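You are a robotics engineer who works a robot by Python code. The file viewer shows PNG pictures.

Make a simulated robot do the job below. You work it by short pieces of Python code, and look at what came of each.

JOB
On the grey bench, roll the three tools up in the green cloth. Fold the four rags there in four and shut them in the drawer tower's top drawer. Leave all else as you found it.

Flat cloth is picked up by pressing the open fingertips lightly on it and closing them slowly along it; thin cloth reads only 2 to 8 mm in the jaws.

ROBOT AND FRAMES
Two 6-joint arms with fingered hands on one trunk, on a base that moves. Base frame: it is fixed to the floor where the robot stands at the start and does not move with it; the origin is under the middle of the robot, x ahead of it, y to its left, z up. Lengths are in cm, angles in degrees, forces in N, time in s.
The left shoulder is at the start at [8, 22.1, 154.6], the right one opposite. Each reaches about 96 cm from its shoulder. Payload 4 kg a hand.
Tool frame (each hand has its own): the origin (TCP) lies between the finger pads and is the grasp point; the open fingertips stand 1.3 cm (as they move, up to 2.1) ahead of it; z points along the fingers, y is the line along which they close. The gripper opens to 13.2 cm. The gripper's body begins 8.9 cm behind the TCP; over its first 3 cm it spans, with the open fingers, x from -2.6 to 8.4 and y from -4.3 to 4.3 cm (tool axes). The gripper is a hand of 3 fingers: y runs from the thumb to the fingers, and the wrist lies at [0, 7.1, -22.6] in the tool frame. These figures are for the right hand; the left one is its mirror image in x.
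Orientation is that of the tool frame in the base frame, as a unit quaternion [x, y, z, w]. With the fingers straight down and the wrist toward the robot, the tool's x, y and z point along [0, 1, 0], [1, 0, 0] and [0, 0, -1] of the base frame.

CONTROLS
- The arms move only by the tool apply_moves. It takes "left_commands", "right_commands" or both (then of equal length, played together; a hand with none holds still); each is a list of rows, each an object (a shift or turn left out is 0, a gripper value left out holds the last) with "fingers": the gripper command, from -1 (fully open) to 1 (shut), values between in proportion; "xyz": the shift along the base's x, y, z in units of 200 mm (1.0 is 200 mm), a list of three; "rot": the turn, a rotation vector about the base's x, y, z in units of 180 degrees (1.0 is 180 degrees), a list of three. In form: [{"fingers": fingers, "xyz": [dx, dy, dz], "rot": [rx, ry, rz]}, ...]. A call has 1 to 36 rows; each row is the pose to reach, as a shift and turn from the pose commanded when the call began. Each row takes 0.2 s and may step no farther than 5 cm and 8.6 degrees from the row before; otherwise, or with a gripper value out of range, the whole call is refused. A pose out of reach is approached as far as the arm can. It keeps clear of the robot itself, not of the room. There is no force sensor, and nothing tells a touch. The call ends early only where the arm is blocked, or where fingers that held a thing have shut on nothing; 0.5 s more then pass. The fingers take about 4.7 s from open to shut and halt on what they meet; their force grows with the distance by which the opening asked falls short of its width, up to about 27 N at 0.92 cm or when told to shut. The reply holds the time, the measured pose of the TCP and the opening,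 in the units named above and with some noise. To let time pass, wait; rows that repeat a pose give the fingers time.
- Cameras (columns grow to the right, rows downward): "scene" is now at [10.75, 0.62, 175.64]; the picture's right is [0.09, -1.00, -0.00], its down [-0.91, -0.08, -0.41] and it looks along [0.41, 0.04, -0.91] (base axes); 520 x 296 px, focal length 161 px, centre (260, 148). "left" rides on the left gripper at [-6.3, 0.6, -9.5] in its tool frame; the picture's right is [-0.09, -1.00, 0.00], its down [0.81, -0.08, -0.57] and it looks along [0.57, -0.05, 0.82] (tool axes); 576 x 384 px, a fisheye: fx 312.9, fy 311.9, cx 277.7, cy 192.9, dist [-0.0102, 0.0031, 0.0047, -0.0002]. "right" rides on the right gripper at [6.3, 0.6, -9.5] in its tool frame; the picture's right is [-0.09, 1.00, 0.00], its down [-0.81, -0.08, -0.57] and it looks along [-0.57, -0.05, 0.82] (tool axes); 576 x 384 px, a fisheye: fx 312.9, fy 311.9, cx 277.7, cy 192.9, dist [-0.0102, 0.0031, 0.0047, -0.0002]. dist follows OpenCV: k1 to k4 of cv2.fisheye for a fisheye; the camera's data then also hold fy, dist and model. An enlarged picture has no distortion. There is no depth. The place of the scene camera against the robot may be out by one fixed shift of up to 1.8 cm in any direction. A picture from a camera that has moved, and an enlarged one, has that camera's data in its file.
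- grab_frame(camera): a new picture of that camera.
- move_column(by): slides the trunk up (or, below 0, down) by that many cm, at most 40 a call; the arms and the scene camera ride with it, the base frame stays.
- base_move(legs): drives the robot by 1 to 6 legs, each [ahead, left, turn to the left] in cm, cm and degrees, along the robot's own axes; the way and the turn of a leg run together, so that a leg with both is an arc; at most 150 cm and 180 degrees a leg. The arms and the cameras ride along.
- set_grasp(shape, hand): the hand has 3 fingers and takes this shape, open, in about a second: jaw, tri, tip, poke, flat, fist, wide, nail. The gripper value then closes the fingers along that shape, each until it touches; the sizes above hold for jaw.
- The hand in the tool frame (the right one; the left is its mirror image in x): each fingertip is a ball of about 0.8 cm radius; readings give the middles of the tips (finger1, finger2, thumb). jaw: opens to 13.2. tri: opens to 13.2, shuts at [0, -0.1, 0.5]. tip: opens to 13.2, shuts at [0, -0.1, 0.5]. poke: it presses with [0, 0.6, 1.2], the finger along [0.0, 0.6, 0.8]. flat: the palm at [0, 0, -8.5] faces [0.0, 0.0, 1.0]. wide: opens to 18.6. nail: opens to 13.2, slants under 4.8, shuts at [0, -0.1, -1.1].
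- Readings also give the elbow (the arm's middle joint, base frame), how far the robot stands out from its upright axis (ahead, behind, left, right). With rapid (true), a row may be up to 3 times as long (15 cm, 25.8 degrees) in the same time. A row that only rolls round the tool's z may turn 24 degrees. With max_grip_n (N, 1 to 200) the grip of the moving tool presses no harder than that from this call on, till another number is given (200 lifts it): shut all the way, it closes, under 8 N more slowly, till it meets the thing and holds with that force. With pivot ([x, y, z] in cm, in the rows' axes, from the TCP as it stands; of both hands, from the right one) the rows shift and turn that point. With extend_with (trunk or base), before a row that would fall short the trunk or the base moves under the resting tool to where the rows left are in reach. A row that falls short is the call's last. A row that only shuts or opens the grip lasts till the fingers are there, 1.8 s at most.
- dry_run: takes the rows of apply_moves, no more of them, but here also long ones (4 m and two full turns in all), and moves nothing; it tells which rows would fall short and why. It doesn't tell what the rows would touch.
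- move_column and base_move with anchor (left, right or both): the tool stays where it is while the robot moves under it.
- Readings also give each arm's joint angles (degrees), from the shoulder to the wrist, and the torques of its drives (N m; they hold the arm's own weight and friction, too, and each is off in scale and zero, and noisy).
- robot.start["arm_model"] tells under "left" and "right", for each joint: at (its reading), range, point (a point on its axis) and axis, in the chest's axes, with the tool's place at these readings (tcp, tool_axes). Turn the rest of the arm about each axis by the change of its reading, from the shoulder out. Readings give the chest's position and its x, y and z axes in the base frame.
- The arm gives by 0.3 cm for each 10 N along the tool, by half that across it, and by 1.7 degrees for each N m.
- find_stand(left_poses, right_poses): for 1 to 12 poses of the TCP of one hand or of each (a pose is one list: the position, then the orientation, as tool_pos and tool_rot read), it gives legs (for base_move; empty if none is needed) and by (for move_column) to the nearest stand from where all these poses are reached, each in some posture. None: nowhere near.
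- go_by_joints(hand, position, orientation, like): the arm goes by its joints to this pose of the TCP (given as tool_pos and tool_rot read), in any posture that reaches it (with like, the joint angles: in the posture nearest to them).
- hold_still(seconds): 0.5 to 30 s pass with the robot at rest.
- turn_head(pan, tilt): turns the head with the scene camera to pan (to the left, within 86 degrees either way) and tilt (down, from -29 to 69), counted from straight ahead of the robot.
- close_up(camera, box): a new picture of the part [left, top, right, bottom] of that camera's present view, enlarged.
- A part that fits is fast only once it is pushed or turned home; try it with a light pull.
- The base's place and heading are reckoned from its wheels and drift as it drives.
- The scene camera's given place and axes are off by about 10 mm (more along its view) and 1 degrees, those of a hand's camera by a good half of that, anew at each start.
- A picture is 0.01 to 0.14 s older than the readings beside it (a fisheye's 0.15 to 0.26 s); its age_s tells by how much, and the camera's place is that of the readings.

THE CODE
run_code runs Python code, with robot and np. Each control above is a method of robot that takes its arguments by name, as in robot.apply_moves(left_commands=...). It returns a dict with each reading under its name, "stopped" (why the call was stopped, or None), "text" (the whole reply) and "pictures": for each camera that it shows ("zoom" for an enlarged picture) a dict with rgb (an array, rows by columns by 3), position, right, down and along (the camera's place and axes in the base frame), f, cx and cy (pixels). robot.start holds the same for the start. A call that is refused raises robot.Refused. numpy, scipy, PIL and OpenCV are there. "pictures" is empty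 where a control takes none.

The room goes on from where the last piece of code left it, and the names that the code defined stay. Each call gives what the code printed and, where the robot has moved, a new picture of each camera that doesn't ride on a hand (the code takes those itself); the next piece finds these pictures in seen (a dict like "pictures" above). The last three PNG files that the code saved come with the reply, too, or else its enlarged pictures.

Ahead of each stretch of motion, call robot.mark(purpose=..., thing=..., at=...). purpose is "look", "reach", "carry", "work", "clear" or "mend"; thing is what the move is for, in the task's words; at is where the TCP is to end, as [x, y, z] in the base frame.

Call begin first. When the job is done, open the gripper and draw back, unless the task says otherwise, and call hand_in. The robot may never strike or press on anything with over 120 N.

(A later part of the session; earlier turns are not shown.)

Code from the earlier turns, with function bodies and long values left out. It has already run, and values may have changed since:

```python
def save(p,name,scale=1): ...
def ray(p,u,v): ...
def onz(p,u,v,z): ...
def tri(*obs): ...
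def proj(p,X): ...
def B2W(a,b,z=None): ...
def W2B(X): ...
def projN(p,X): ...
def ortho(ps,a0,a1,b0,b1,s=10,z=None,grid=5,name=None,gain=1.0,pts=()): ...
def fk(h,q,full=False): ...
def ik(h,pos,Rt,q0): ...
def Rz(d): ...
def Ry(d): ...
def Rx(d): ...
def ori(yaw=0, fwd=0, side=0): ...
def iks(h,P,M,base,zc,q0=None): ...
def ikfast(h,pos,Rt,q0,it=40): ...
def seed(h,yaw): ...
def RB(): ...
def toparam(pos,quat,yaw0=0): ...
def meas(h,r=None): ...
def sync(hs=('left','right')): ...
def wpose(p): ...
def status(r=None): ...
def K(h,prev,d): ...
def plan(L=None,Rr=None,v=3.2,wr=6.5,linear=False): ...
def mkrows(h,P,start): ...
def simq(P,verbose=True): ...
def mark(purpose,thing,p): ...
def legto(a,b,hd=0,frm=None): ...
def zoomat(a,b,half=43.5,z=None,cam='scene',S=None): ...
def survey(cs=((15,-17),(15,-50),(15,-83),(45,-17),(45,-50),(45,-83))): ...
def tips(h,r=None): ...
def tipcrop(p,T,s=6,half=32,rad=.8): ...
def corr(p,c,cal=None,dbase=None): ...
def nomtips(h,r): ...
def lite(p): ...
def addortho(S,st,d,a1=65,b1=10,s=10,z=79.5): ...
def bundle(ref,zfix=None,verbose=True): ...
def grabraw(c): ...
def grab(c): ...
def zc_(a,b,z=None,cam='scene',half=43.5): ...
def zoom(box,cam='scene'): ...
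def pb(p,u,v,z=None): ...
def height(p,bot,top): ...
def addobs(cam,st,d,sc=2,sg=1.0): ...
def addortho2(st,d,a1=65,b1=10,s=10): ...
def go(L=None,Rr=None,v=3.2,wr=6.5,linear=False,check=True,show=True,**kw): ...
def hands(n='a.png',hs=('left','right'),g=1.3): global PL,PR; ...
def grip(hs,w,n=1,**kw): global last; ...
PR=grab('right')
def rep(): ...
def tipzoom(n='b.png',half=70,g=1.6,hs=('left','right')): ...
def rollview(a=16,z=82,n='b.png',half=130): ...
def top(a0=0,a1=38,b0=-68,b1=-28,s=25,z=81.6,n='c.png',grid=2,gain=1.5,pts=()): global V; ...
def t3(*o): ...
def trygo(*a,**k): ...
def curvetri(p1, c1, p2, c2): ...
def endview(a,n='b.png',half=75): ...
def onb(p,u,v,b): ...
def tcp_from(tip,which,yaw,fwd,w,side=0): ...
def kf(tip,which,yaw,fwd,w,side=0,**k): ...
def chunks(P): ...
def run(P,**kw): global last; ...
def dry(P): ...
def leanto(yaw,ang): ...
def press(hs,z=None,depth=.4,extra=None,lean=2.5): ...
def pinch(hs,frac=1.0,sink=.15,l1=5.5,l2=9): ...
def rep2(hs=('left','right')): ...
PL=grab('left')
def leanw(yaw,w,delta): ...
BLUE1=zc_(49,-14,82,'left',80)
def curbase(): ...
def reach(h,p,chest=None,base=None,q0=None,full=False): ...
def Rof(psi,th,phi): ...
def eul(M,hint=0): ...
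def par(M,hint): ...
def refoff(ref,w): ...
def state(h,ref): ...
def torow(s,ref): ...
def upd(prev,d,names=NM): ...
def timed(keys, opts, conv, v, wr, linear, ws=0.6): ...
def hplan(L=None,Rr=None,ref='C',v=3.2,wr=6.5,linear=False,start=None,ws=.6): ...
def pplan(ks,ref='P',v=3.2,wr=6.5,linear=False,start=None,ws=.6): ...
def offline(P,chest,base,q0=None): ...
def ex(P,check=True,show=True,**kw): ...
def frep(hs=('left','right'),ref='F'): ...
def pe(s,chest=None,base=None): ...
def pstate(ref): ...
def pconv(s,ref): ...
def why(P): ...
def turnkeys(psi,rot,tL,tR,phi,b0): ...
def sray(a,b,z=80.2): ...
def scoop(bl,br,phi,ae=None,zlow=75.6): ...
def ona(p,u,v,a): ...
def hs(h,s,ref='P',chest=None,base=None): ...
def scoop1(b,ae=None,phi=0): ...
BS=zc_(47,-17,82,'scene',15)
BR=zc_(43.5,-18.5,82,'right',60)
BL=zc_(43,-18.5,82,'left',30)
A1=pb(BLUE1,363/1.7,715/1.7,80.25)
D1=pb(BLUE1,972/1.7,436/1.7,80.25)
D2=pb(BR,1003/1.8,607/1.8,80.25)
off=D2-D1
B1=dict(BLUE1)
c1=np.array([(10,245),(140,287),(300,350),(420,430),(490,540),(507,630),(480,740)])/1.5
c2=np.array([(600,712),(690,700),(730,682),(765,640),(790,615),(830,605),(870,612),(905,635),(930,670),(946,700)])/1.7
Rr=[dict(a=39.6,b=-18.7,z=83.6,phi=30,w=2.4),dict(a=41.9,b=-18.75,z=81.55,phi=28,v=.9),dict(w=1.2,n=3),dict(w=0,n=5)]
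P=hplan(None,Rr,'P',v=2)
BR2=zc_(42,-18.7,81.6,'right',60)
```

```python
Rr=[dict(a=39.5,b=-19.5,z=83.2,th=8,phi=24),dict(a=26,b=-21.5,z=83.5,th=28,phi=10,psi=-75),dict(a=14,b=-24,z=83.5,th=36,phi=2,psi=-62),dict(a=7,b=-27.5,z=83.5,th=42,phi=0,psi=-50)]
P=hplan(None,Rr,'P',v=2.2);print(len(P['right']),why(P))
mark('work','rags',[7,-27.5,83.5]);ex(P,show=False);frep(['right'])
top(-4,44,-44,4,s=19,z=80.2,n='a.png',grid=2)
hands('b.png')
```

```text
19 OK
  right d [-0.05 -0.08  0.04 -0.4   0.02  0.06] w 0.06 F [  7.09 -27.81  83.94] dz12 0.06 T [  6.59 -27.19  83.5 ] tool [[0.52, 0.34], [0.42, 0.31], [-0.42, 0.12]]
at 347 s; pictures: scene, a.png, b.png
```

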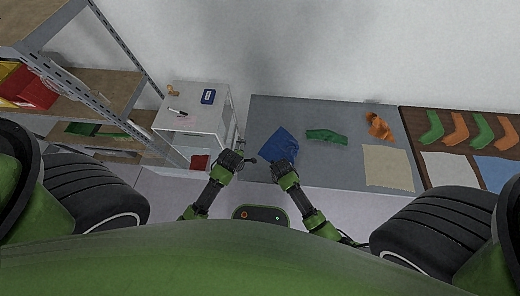

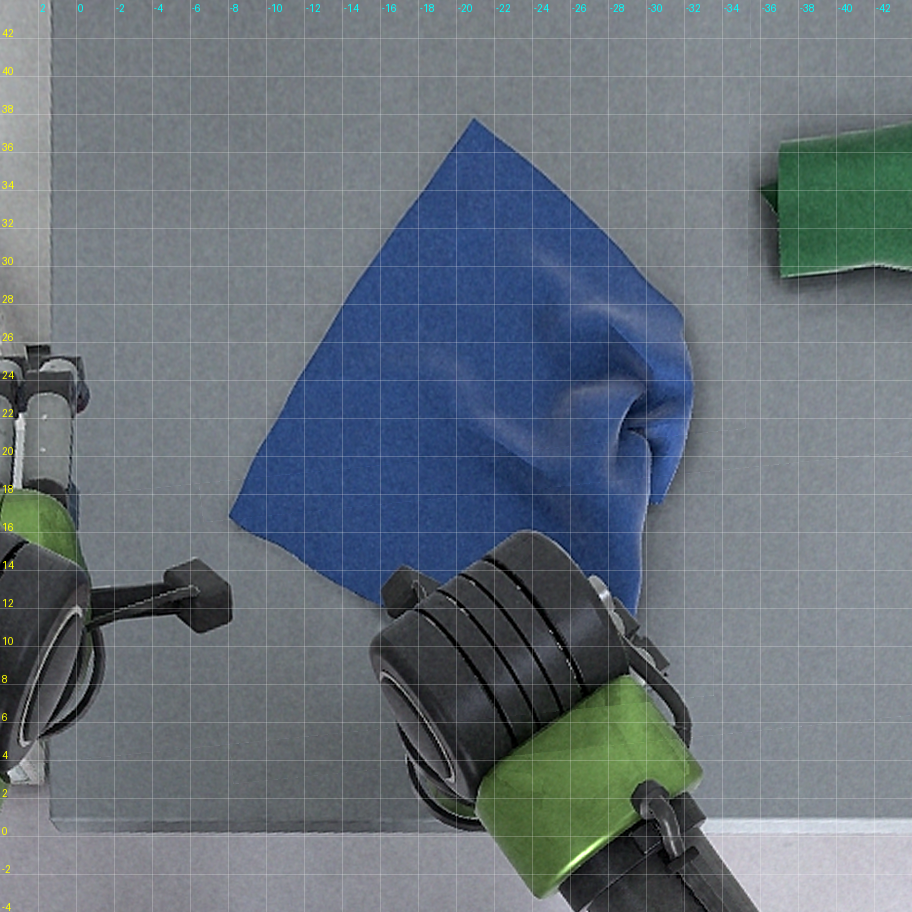

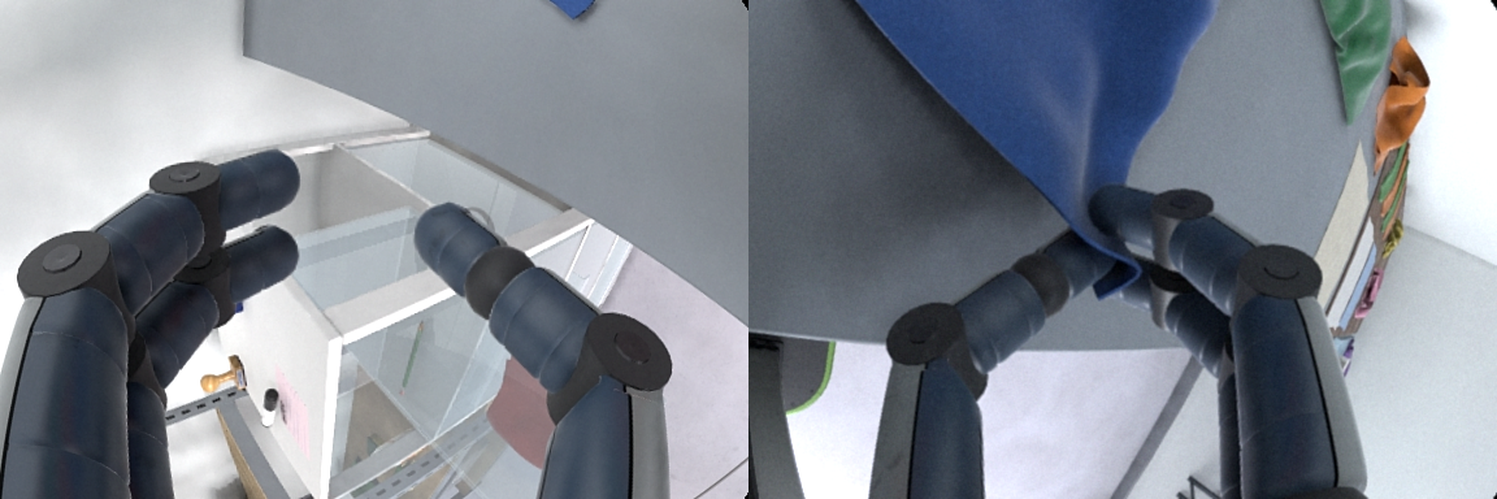

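```python
mark('work','rags',[0,-27.5,83.5])
last=robot.base_move(legs=[[-7.2,0,0]]);sync();status()
top(-6,36,-40,4,s=21,z=80.2,n='a.png',grid=2)
hands('b.png')
```

```text
left at [ 6.65 -1.25 94.26 -0.55 54.92 -0.73] cmd [ 6.65 -1.25 94.26 -0.55 54.92 -0.73] w 3.01 q [-26, -23, 124, -6, -88, 25]
right at [ -0.28 -27.4   83.78 -58.    25.51 -34.46] cmd [ -0.28 -27.4   83.78 -58.    25.51 -34.46] w 0.06 q [-35, -18, 108, -2, -90, 85]
t 349.3 base [-36.19 -13.18] 0.3 chest z 146.07 stopped None
at 349 s; pictures: scene, a.png, b.png
```

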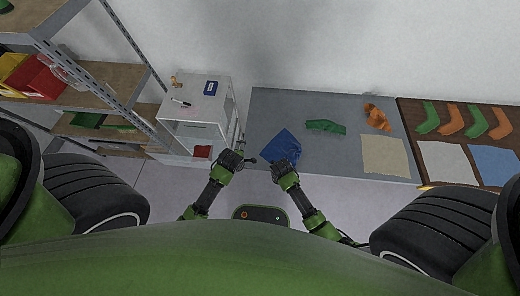

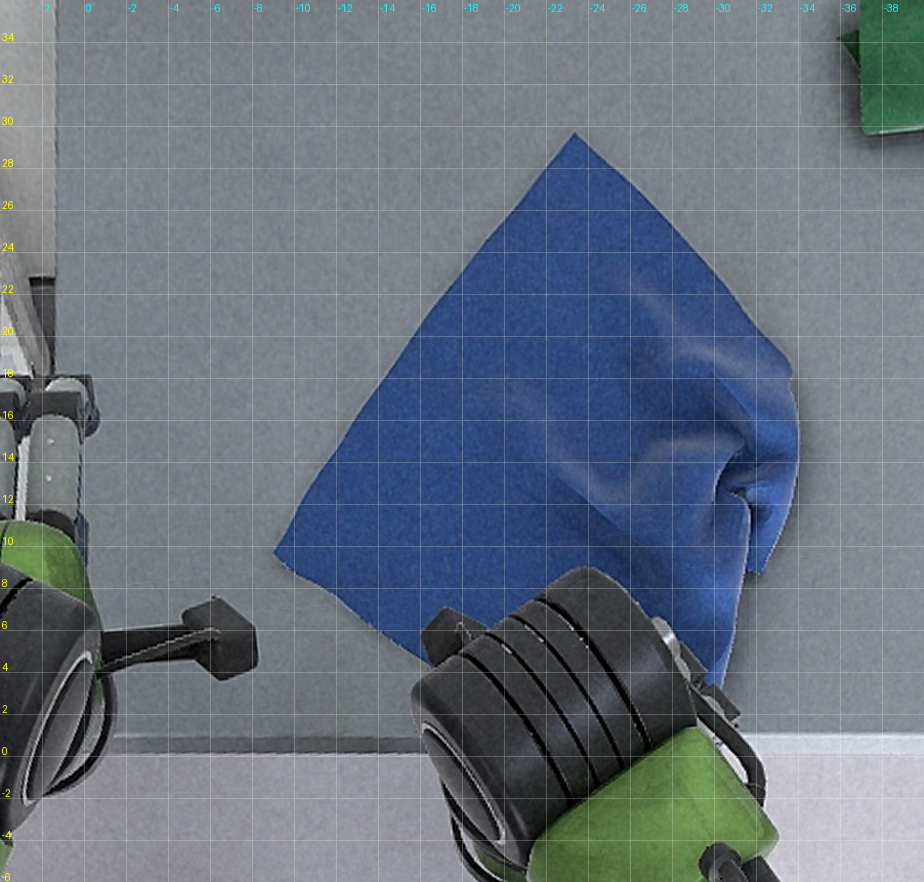

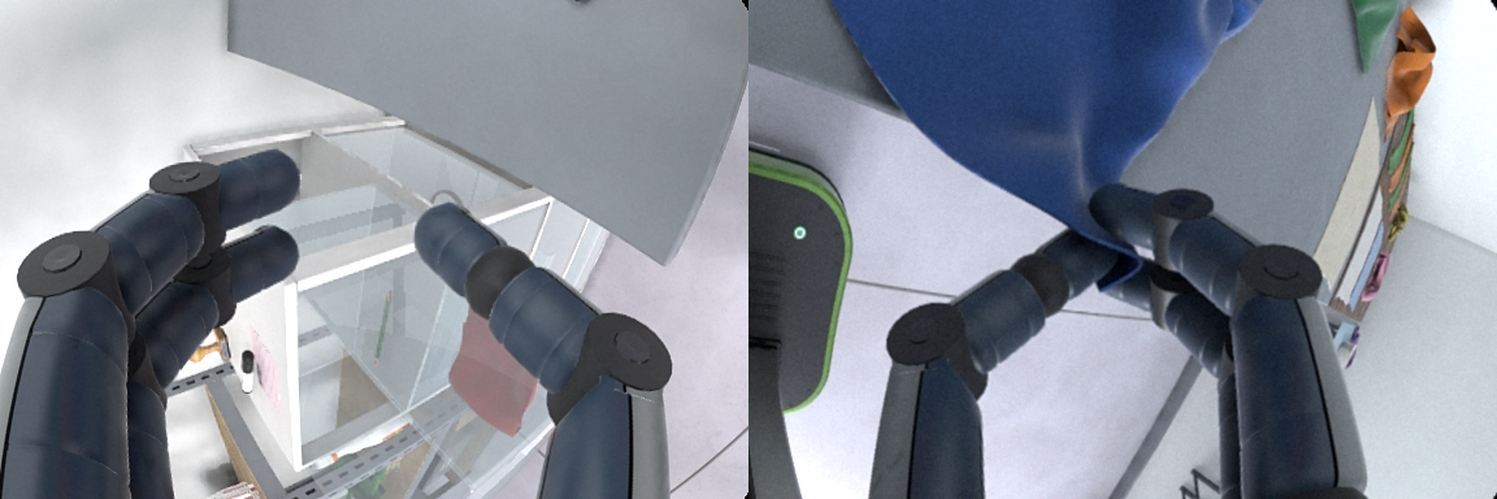

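```python
print('edge',[pb(PL,u/1.3,v/1.3,79.9).round(2) for u,v in [(668,262),(705,195),(740,120)]],[pb(PR,(u-749)/1.3,v/1.3,79.9).round(2) for u,v in [(760,70),(890,112)]])
Rr=[dict(a=-4.4,b=-28,z=83,psi=-30,th=52,phi=0)]
L=[dict(a=8,b=-11.5,z=92,psi=0,th=42,phi=0,w=10.5)]
PRr=hplan(None,[dict(Rr[0],n=13)],'P');PLl=hplan([dict(L[0],n=13)],None,'F')
P={**PLl,**PRr};print(len(P['left']),len(P['right']),why(P))
mark('reach','rags',[3.5,-11.5,88]);ex(P,show=False)
top(-6,30,-38,2,s=23,z=80.2,n='a.png',grid=2)
hands('b.png')
```

```text
edge [array([ 1.08,  1.06, 79.9 ]), array([ 0.88, -2.73, 79.9 ]), array([ 0.64, -6.5 , 79.9 ])] [array([  0.92, -16.86,  79.9 ]), array([  1.06, -20.88,  79.9 ])]
13 13 OK
at 352 s; pictures: scene, a.png, b.png
```

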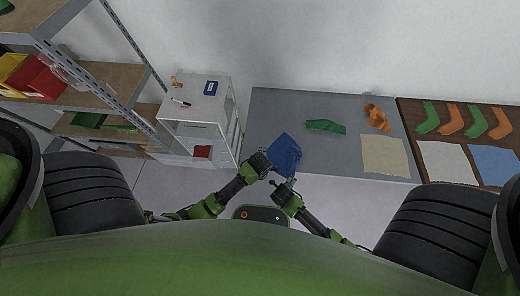

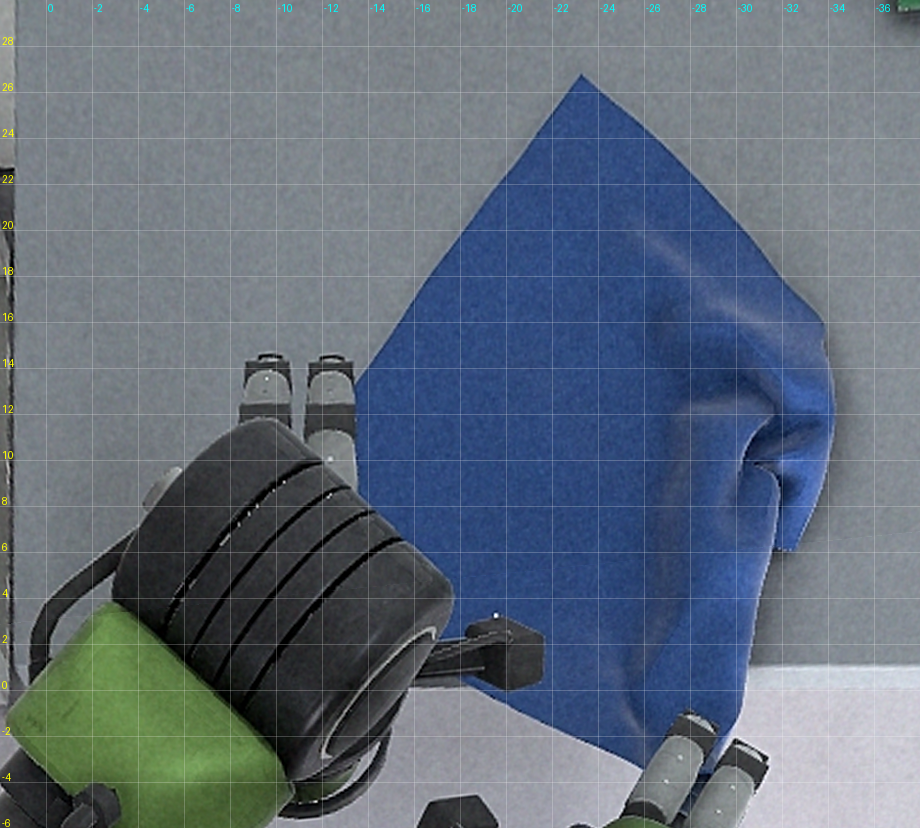

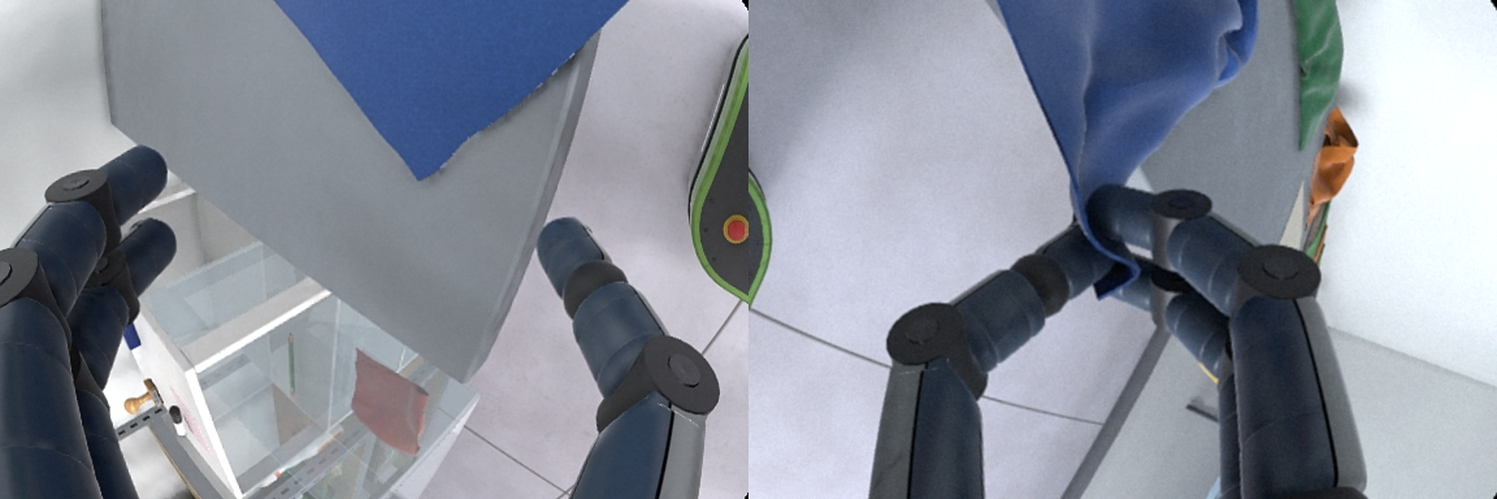

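```python
ZL=zc_(4,-11,80.1,'left',90);save(ZL['rgb'],'a.png',1.5)
print('A',pb(PL,419/1.3,179/1.3,80.25),'hem',[pb(PL,u/1.3,v/1.3,80.25).round(2) for u,v in [(475,132),(577,52)]],'side',[pb(PL,u/1.3,v/1.3,80.25).round(2) for u,v in [(365,112),(277,2)]])
print('edge',[pb(PL,u/1.3,v/1.3,77.3).round(2) for u,v in [(598,38),(553,205),(497,335)]],W2B(PL['position']))
print(state('right','P'))
```

```text
A [ 6.49 -9.48 80.25] hem [array([  4.25, -12.57,  80.25]), array([  0.98, -16.89,  80.25])] side [array([ 10.16, -11.72,  80.25]), array([ 17.64, -16.86,  80.25])]
edge [array([  0.91, -17.69,  77.3 ]), array([ 0.77, -9.78, 77.3 ]), array([ 0.93, -0.97, 77.3 ])] [ -2.42 -17.22  95.12]
[ -4.4 -28.   83.  -30.   52.   -0.   -0. ]
at 352 s; pictures: a.png
```

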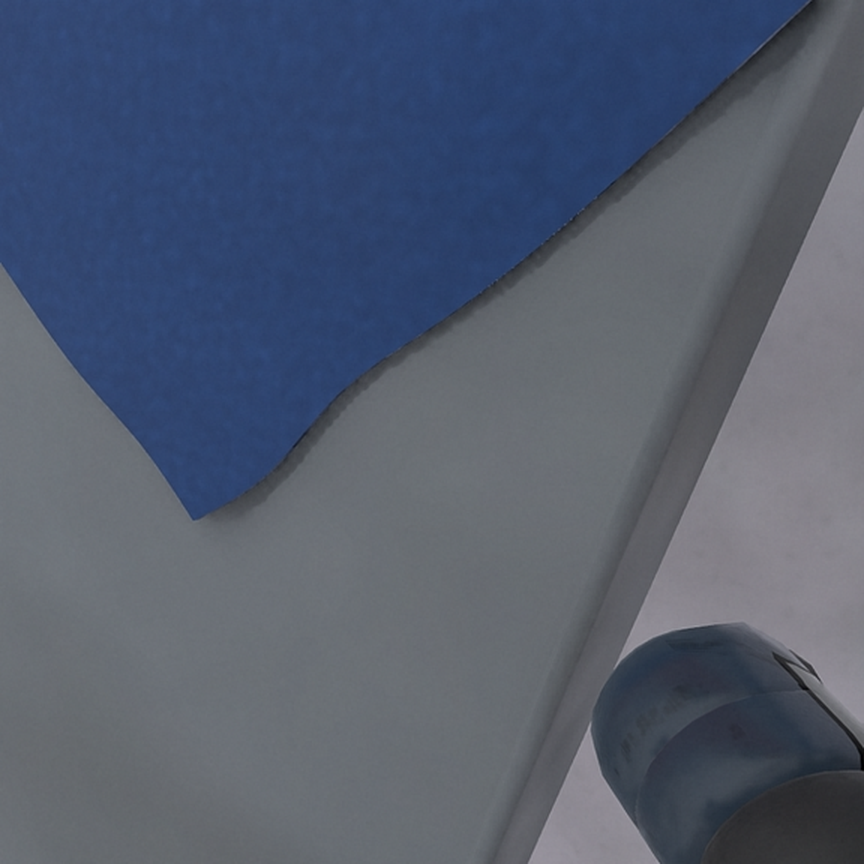

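```python
AE=.85
def both(L,Rr,refs,**k):
    L=[dict(d) for d in L];Rr=[dict(d) for d in Rr]
    for i in range(len(L)):
        n=max(len(hplan(L[:i+1],None,refs[0],**k)['left'])-(len(hplan(L[:i],None,refs[0],**k)['left']) if i else 0),len(hplan(None,Rr[:i+1],refs[1],**k)['right'])-(len(hplan(None,Rr[:i],refs[1],**k)['right']) if i else 0),1)
        L[i]['n']=Rr[i]['n']=n
    for _ in range(12):
        A=hplan(L,None,refs[0],**k);B=hplan(None,Rr,refs[1],**k)
        if len(A['left'])==len(B['right']): return {**A,**B}
        for d,e in zip(L,Rr): d['n']+=1;e['n']+=1
    raise Exception('length')
L=[dict(a=8.1,b=-13.2,z=86.5,psi=-18,th=41,w=11),dict(a=8.17,b=-13.35,z=82,psi=-20),dict(z=80.72,v=.6),dict(a=4.4,b=-11.3,psi=-11,th=49,w=8.6,v=1.1),dict(a=AE+.65,b=-8.1,psi=0,th=60,w=5.4,v=1.1)]
Rr=[{},{},{},dict(a=-2.6,b=-28.2,z=82.6,psi=-18,th=56),dict(a=-.2,b=-28.1,z=82.3,psi=-6,th=60)]
P=both(L,Rr,('F','P'),wr=4);print(len(P['left']),why(P))
mark('reach','rags',[-.5,-8.1,78]);ex(P,show=False);frep()
top(-6,30,-38,2,s=23,z=80.2,n='a.png',grid=2)
hands('b.png')
```

```text
20 OK
  left d [-0.13  0.01  0.04 -0.31  0.16 -0.32] w 5.46 F [ 1.42 -8.14 80.82] dz12 0.15 T [-2.23 -8.16 74.65] tool [[3.64, 0.5], [3.5, 0.55], [-3.59, 0.43]]
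  right d [-0.14 -0.06  0.07 -0.02  0.2  -0.21] w 0.03 F [ -0.26 -28.19  82.81] dz12 0.01 T [ -0.83 -28.14  82.17] tool [[0.43, 0.29], [0.42, 0.31], [-0.42, 0.12]]
at 358 s; pictures: scene, a.png, b.png
```

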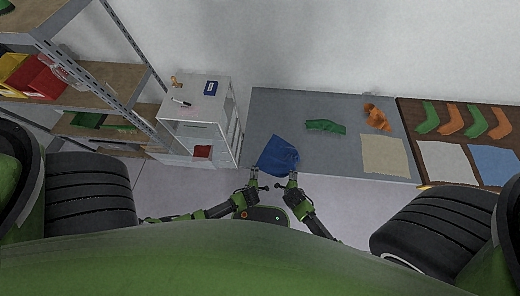

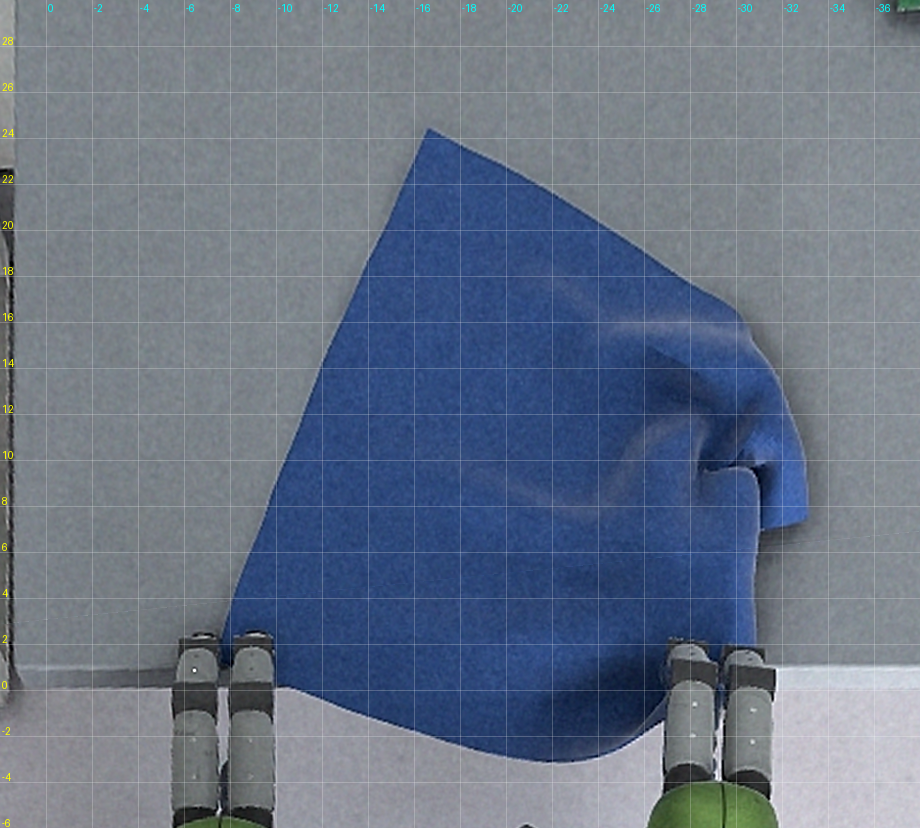

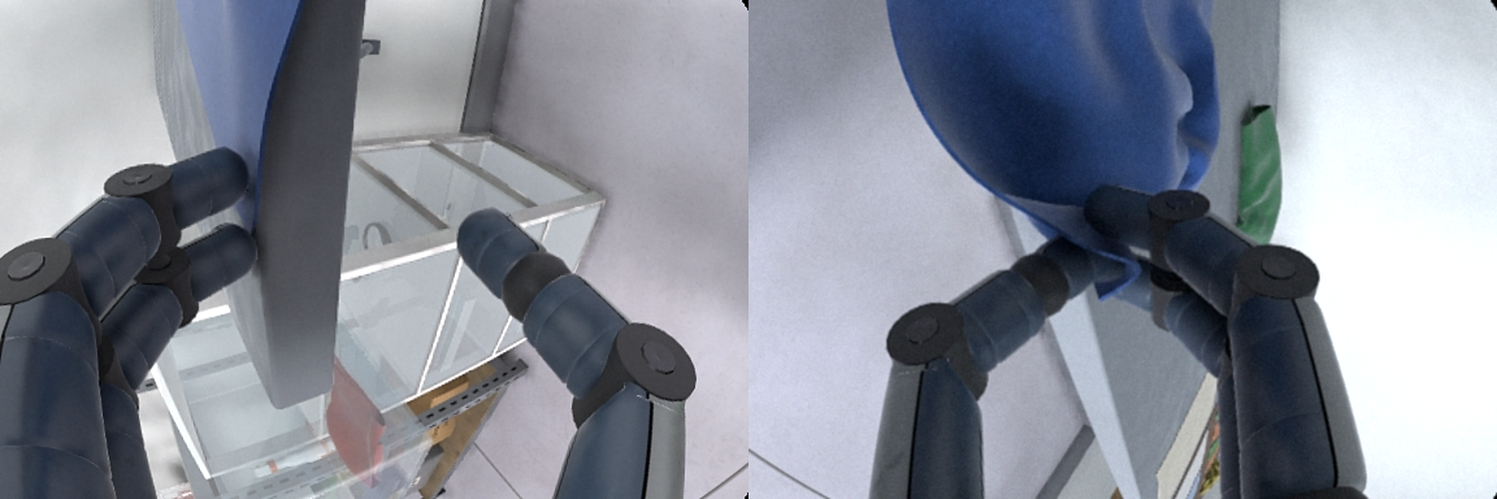

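```python
L=[dict(a=2.0,b=-8.7,z=81.7,th=58,w=5.8),dict(a=4.1,b=-10.9,z=81.6,psi=-10,th=55,w=6.6),dict(z=80.5,v=.6),dict(a=AE+.6,b=-8.3,psi=0,th=60,w=5.4,v=.8)]
P=hplan(L,None,'F',wr=4);print(len(P['left']),why(P))
mark('mend','rags',[-.5,-8.3,78]);ex(P,show=False);frep()
top(-6,30,-38,2,s=23,z=80.2,n='a.png',grid=2)
hands('b.png')
```

```text
10 OK
  left d [-0.09 -0.05  0.09 -0.13  0.4  -0.06] w 5.41 F [ 1.52 -8.4  80.91] dz12 0.02 T [-2.07 -8.36 74.87] tool [[3.84, 0.46], [3.87, 0.55], [-3.17, 0.37]]
  right d [-0.13 -0.05  0.07  0.13  0.24  0.05] w 0.03 F [ -0.25 -28.19  82.81] dz12 0.02 T [ -0.82 -28.13  82.17] tool [[0.43, 0.29], [0.42, 0.31], [-0.42, 0.12]]
at 360 s; pictures: scene, a.png, b.png
```

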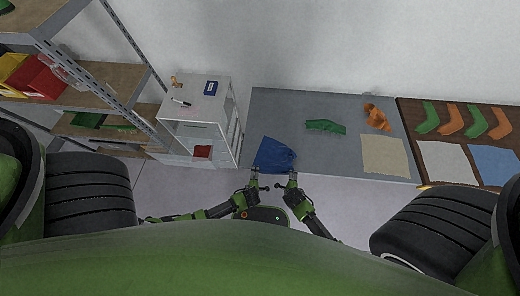

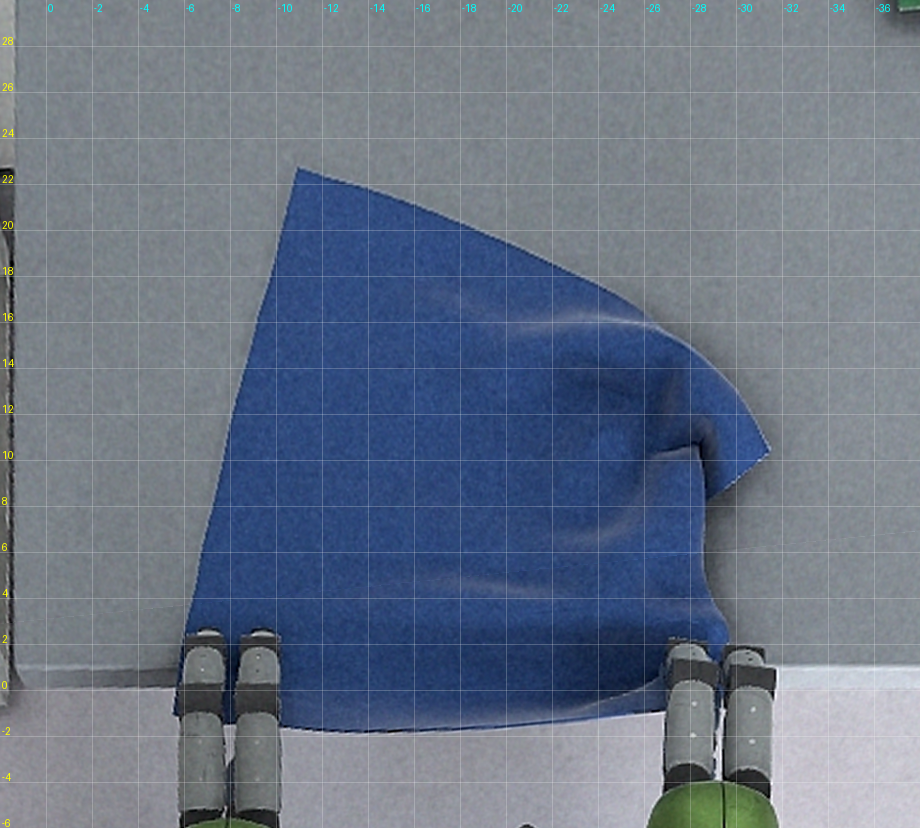

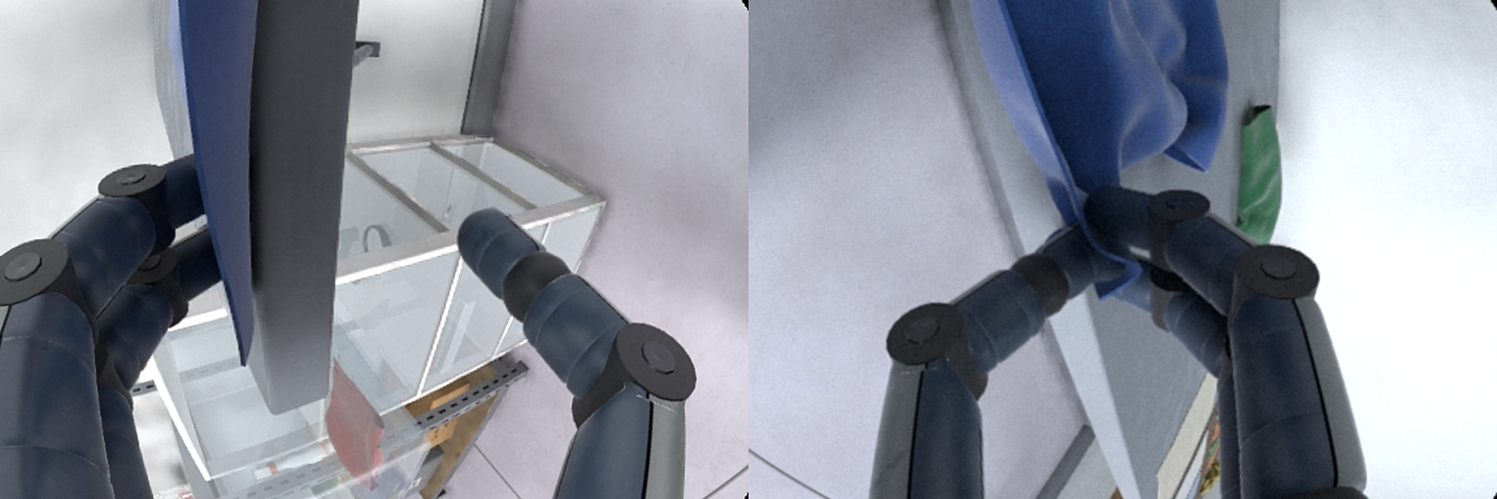

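```python
def g1keys(ae): return [dict(a=ae-2.1,z=76.0,w=4.4,th=61),dict(a=ae-1.02,z=77.3,w=3.0,th=62),dict(a=ae-.98,z=79.9,w=1.9),dict(a=ae-.6,z=80.8,w=1.6),dict(a=ae+.2,z=81.1,w=1.1),dict(w=0,n=5)]
L=[dict(k,b=-8.0) for k in g1keys(AE)]
Rr=[{},dict(db=.2),dict(db=.2,a=.3),dict(a=.8,psi=-2),dict(a=1.3,z=82,psi=0,th=62),{}]
P=both(L,Rr,('T','P'),v=1.1,ws=.55);print(len(P['left']),why(P))
mark('reach','rags',[1.3,-8,81.8]);ex(P,show=False);frep()
hands('b.png')
```

```text
14 OK
  left d [-0.13 -0.03 -0.04 -0.41 -0.09 -0.27] w 0.0 F [ 1.6  -8.1  82.08] dz12 0.52 T [ 1.07 -8.04 81.46] tool [[0.66, 0.6], [-0.02, 0.44], [-0.47, 0.35]]
  right d [-0.04 -0.03  0.06  0.23 -0.04  0.29] w 0.03 F [  1.33 -27.76  82.5 ] dz12 0.02 T [  0.77 -27.76  81.84] tool [[0.43, 0.29], [0.42, 0.31], [-0.42, 0.12]]
at 365 s; pictures: scene, b.png
```

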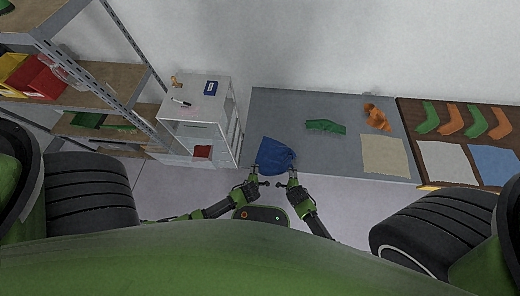

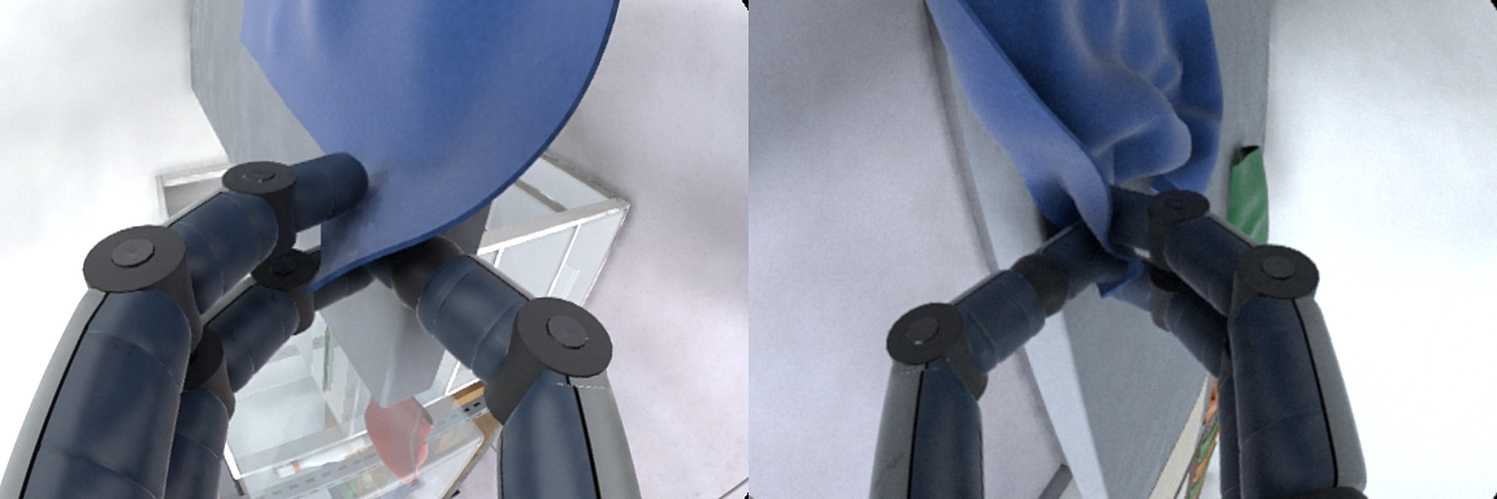

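```python
Z1=zc_(1.2,-8,81.8,'left',75);save(Z1['rgb'],'b.png',1.6)
top(-6,26,-36,0,s=26,z=81,n='a.png',grid=2)
```

```text
at 365 s; pictures: b.png, a.png
```

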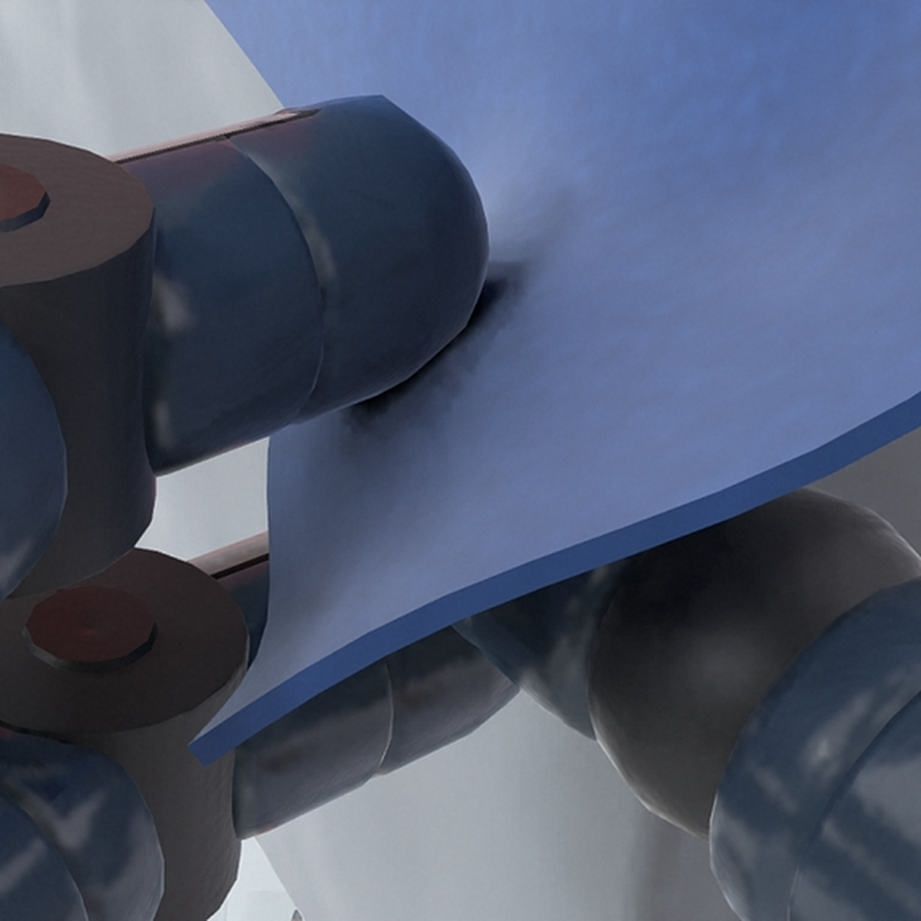

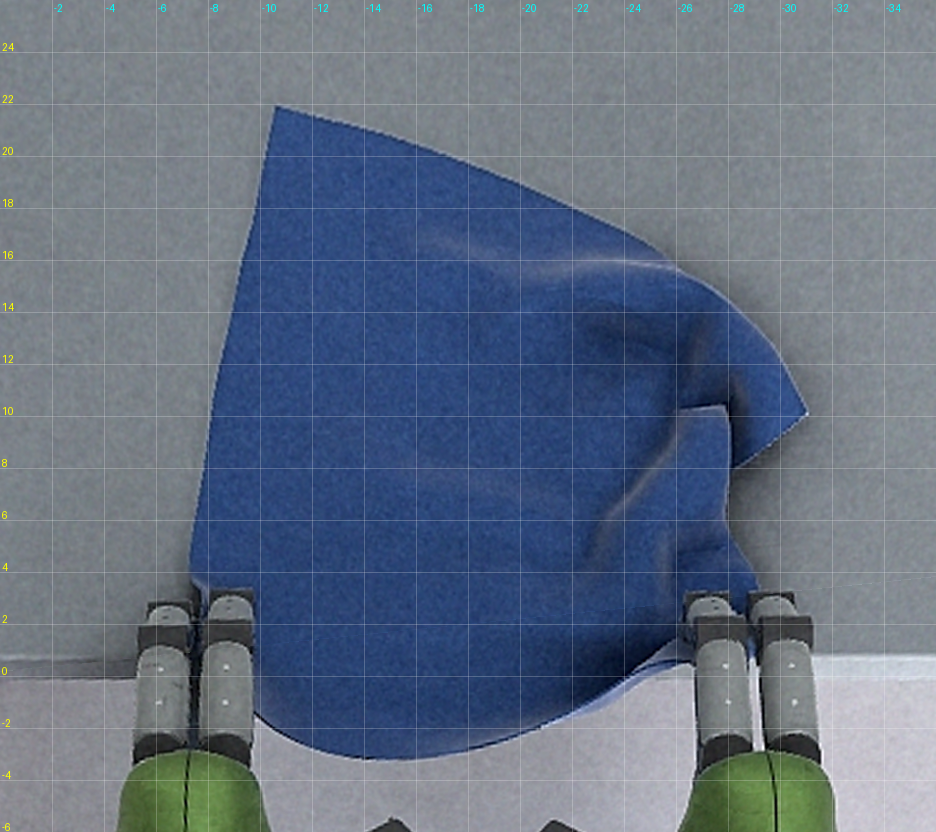

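```python
L=[dict(w=2.2,n=4,a=.6,z=81.0),dict(a=-.35,b=-8.3,z=79.6,w=3.0),dict(b=-9.7,z=79.4,w=3.0),dict(a=-.15,z=80.5,w=1.8),dict(a=.1,z=80.8,w=1.2),dict(w=0,n=5)]
P=hplan(L,None,'T',v=.8,ws=.55);print(len(P['left']),why(P))
mark('mend','rags',[.5,-9.7,81.5]);ex(P,show=False);frep()
hands('b.png')
top(-6,26,-36,0,s=26,z=81,n='a.png',grid=2)
```

```text
18 OK
  left d [-0.11 -0.   -0.01 -0.31 -0.15 -0.1 ] w 0.0 F [ 0.95 -9.69 81.99] dz12 -0.07 T [ 0.16 -9.68 80.81] tool [[0.58, 0.69], [0.64, 0.67], [-0.8, 0.54]]
  right d [-0.03 -0.04  0.05  0.23 -0.04  0.29] w 0.03 F [  1.34 -27.77  82.49] dz12 0.02 T [  0.78 -27.77  81.83] tool [[0.43, 0.29], [0.42, 0.31], [-0.42, 0.12]]
at 370 s; pictures: scene, b.png, a.png
```

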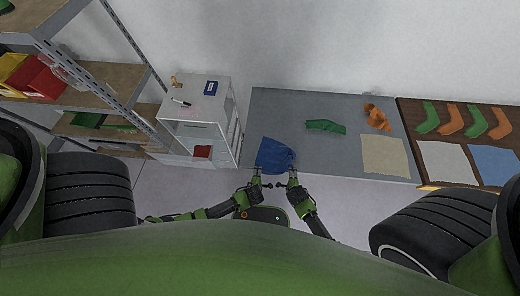

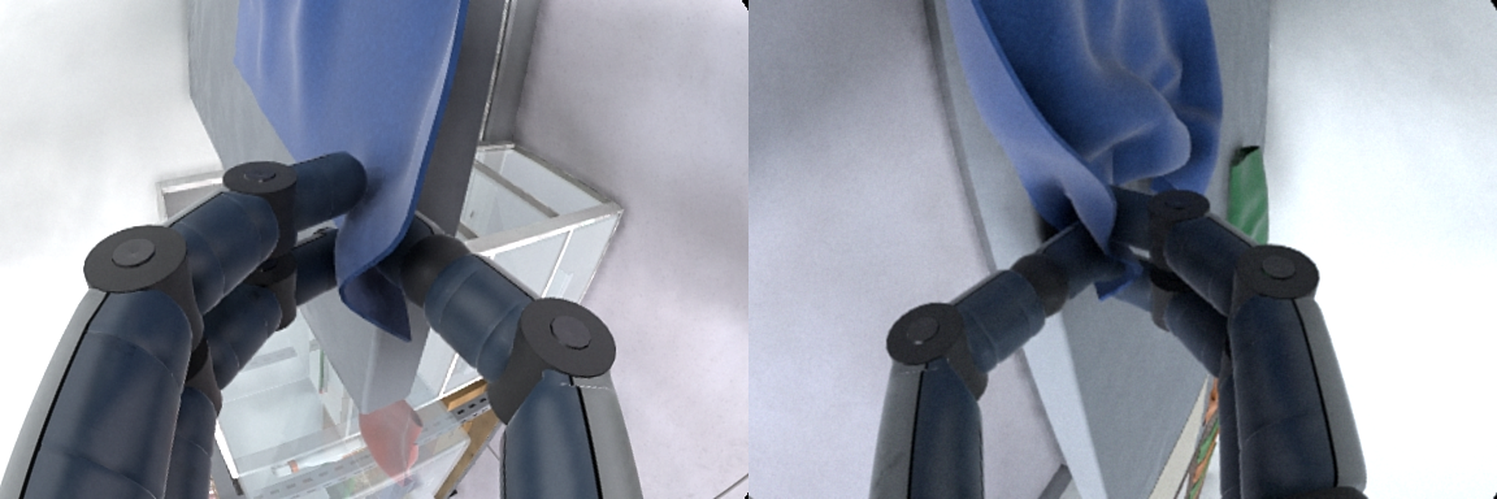

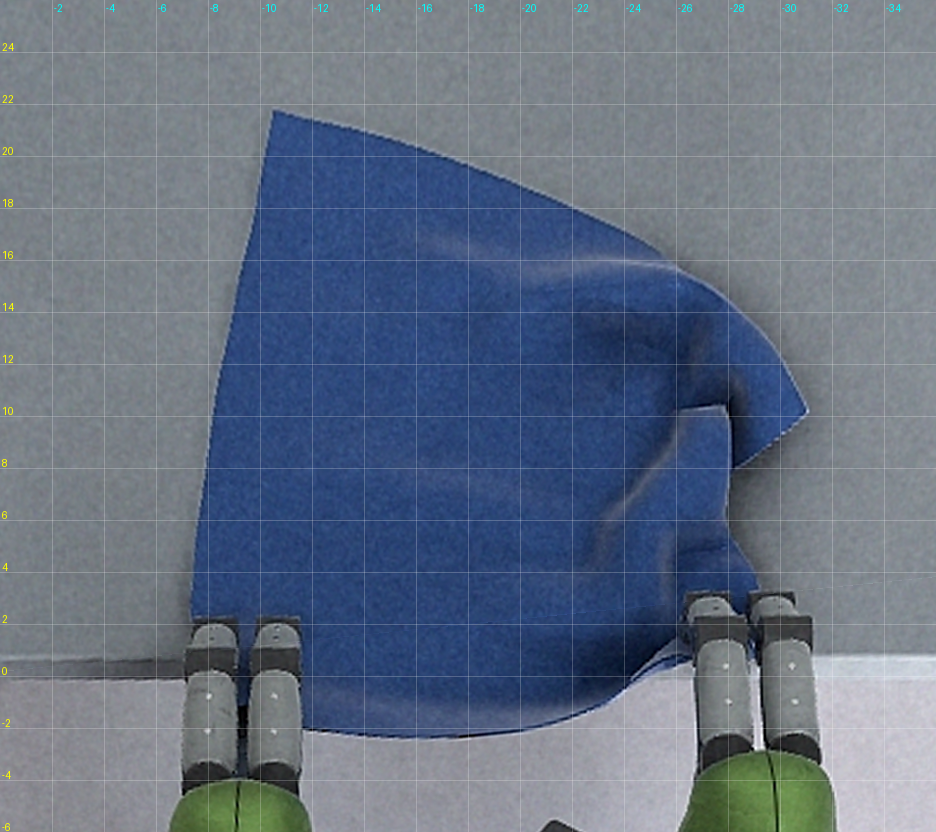

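```python
print(pstate('P'))
mark('work','rags',[4,-17,93])
P=pplan([dict(a=1.5,b=-18.3,z=85,d=19.0,rot=0,tilt=-.5),dict(a=4,b=-17,z=93,d=19.8,tilt=-.9)],'P',v=1.6);ex(P,show=False);frep()
hands('b.png')
ZS=zc_(8,-17,86,'scene',32);save(np.clip(ZS['rgb']*1.4,0,255),'a.png',1.7)
```

```text
[  0.93 -18.7   81.79   0.    62.    -0.    -0.    18.01   2.33  -0.43
   0.  ]
  left d [-0.09 -0.02 -0.03 -0.22  0.15 -0.  ] w 0.0 F [ 4.31 -7.12 93.  ] dz12 0.10 T [ 3.67 -7.15 91.85] tool [[0.66, 0.56], [0.56, 0.61], [-0.7, 0.55]]
  right d [-0.03 -0.05  0.04  0.35 -0.09  0.37] w 0.03 F [  4.03 -26.98  93.93] dz12 0.02 T [  3.48 -26.98  93.27] tool [[0.43, 0.29], [0.42, 0.31], [-0.42, 0.12]]
at 372 s; pictures: scene, b.png, a.png
```

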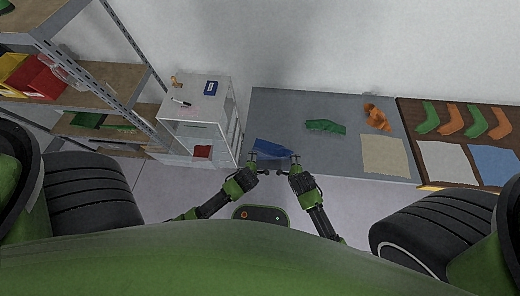

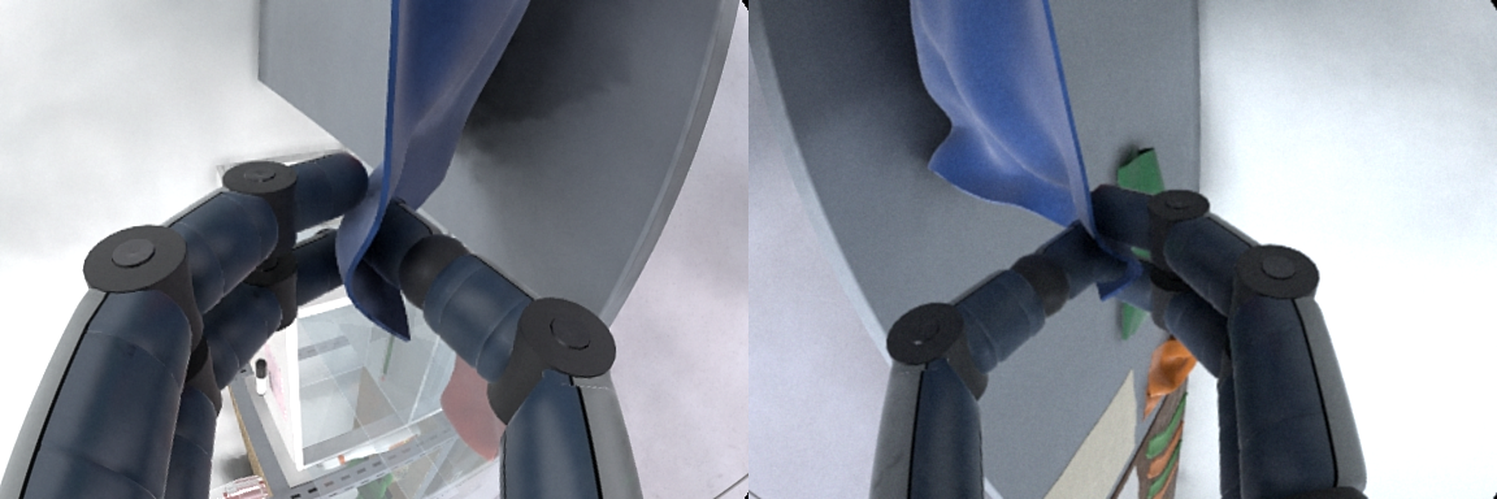

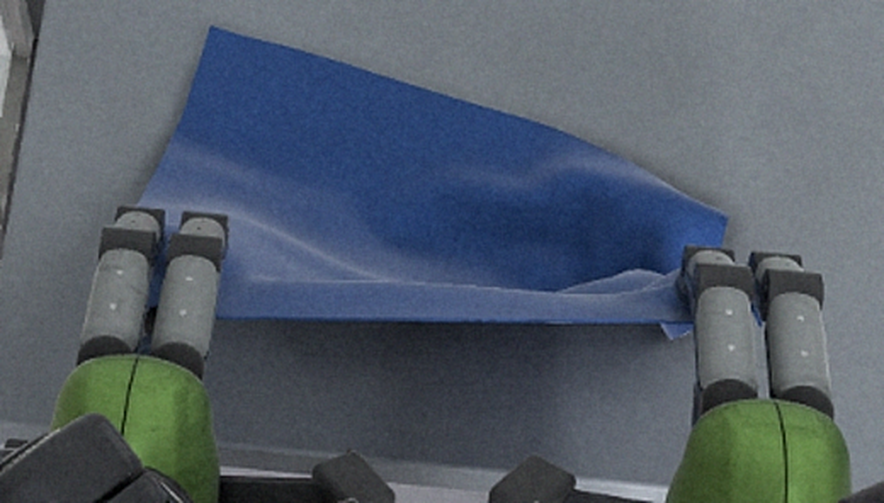

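```python
last=robot.move_column(by=6);sync();status();print(pstate('P'))
P=pplan([dict(a=7,b=-15,z=102.5,d=19.6,tilt=-.9,rot=0,phi=0,tw=0),dict(a=10.5,b=-11,z=104.6,psi=-12,th=64)],'P',v=2.0);ex(P,show=False);frep()
hands('b.png')
ZS=zc_(10,-11,92,'scene',36);save(np.clip(ZS['rgb']*1.4,0,255),'a.png',1.7)
```

```text
left at [ 3.49 -7.08 98.69 -0.22 62.15 -0.  ] cmd [ 3.49 -7.08 98.69 -0.22 62.15 -0.  ] w 0.0 q [-46, -25, 119, -16, -79, 47]
right at [  3.51 -26.95  99.65   0.4   61.99   0.4 ] cmd [  3.51 -26.95  99.65   0.4   61.99   0.4 ] w 0.03 q [-28, -32, 126, -10, -74, 29]
t 373.6 base [-36.2  -13.18] 0.3 chest z 152.09 stopped None
[  3.9  -17.02  98.96  -0.18  62.07  -0.15  -0.    19.88   0.24  -0.96
   0.16]
  left d [-0.03 -0.07  0.09  1.19  0.05  0.98] w 0.0 F [ 12.89  -1.55 104.73] dz12 0.12 T [ 12.29  -1.47 103.57] tool [[0.66, 0.56], [0.56, 0.61], [-0.7, 0.55]]
  right d [ 0.03  0.02  0.05 -0.2  -0.12 -0.13] w 0.02 F [  8.54 -20.6  105.55] dz12 0.02 T [  8.02 -20.49 104.87] tool [[0.43, 0.29], [0.42, 0.31], [-0.42, 0.12]]
at 377 s; pictures: scene, b.png, a.png
```

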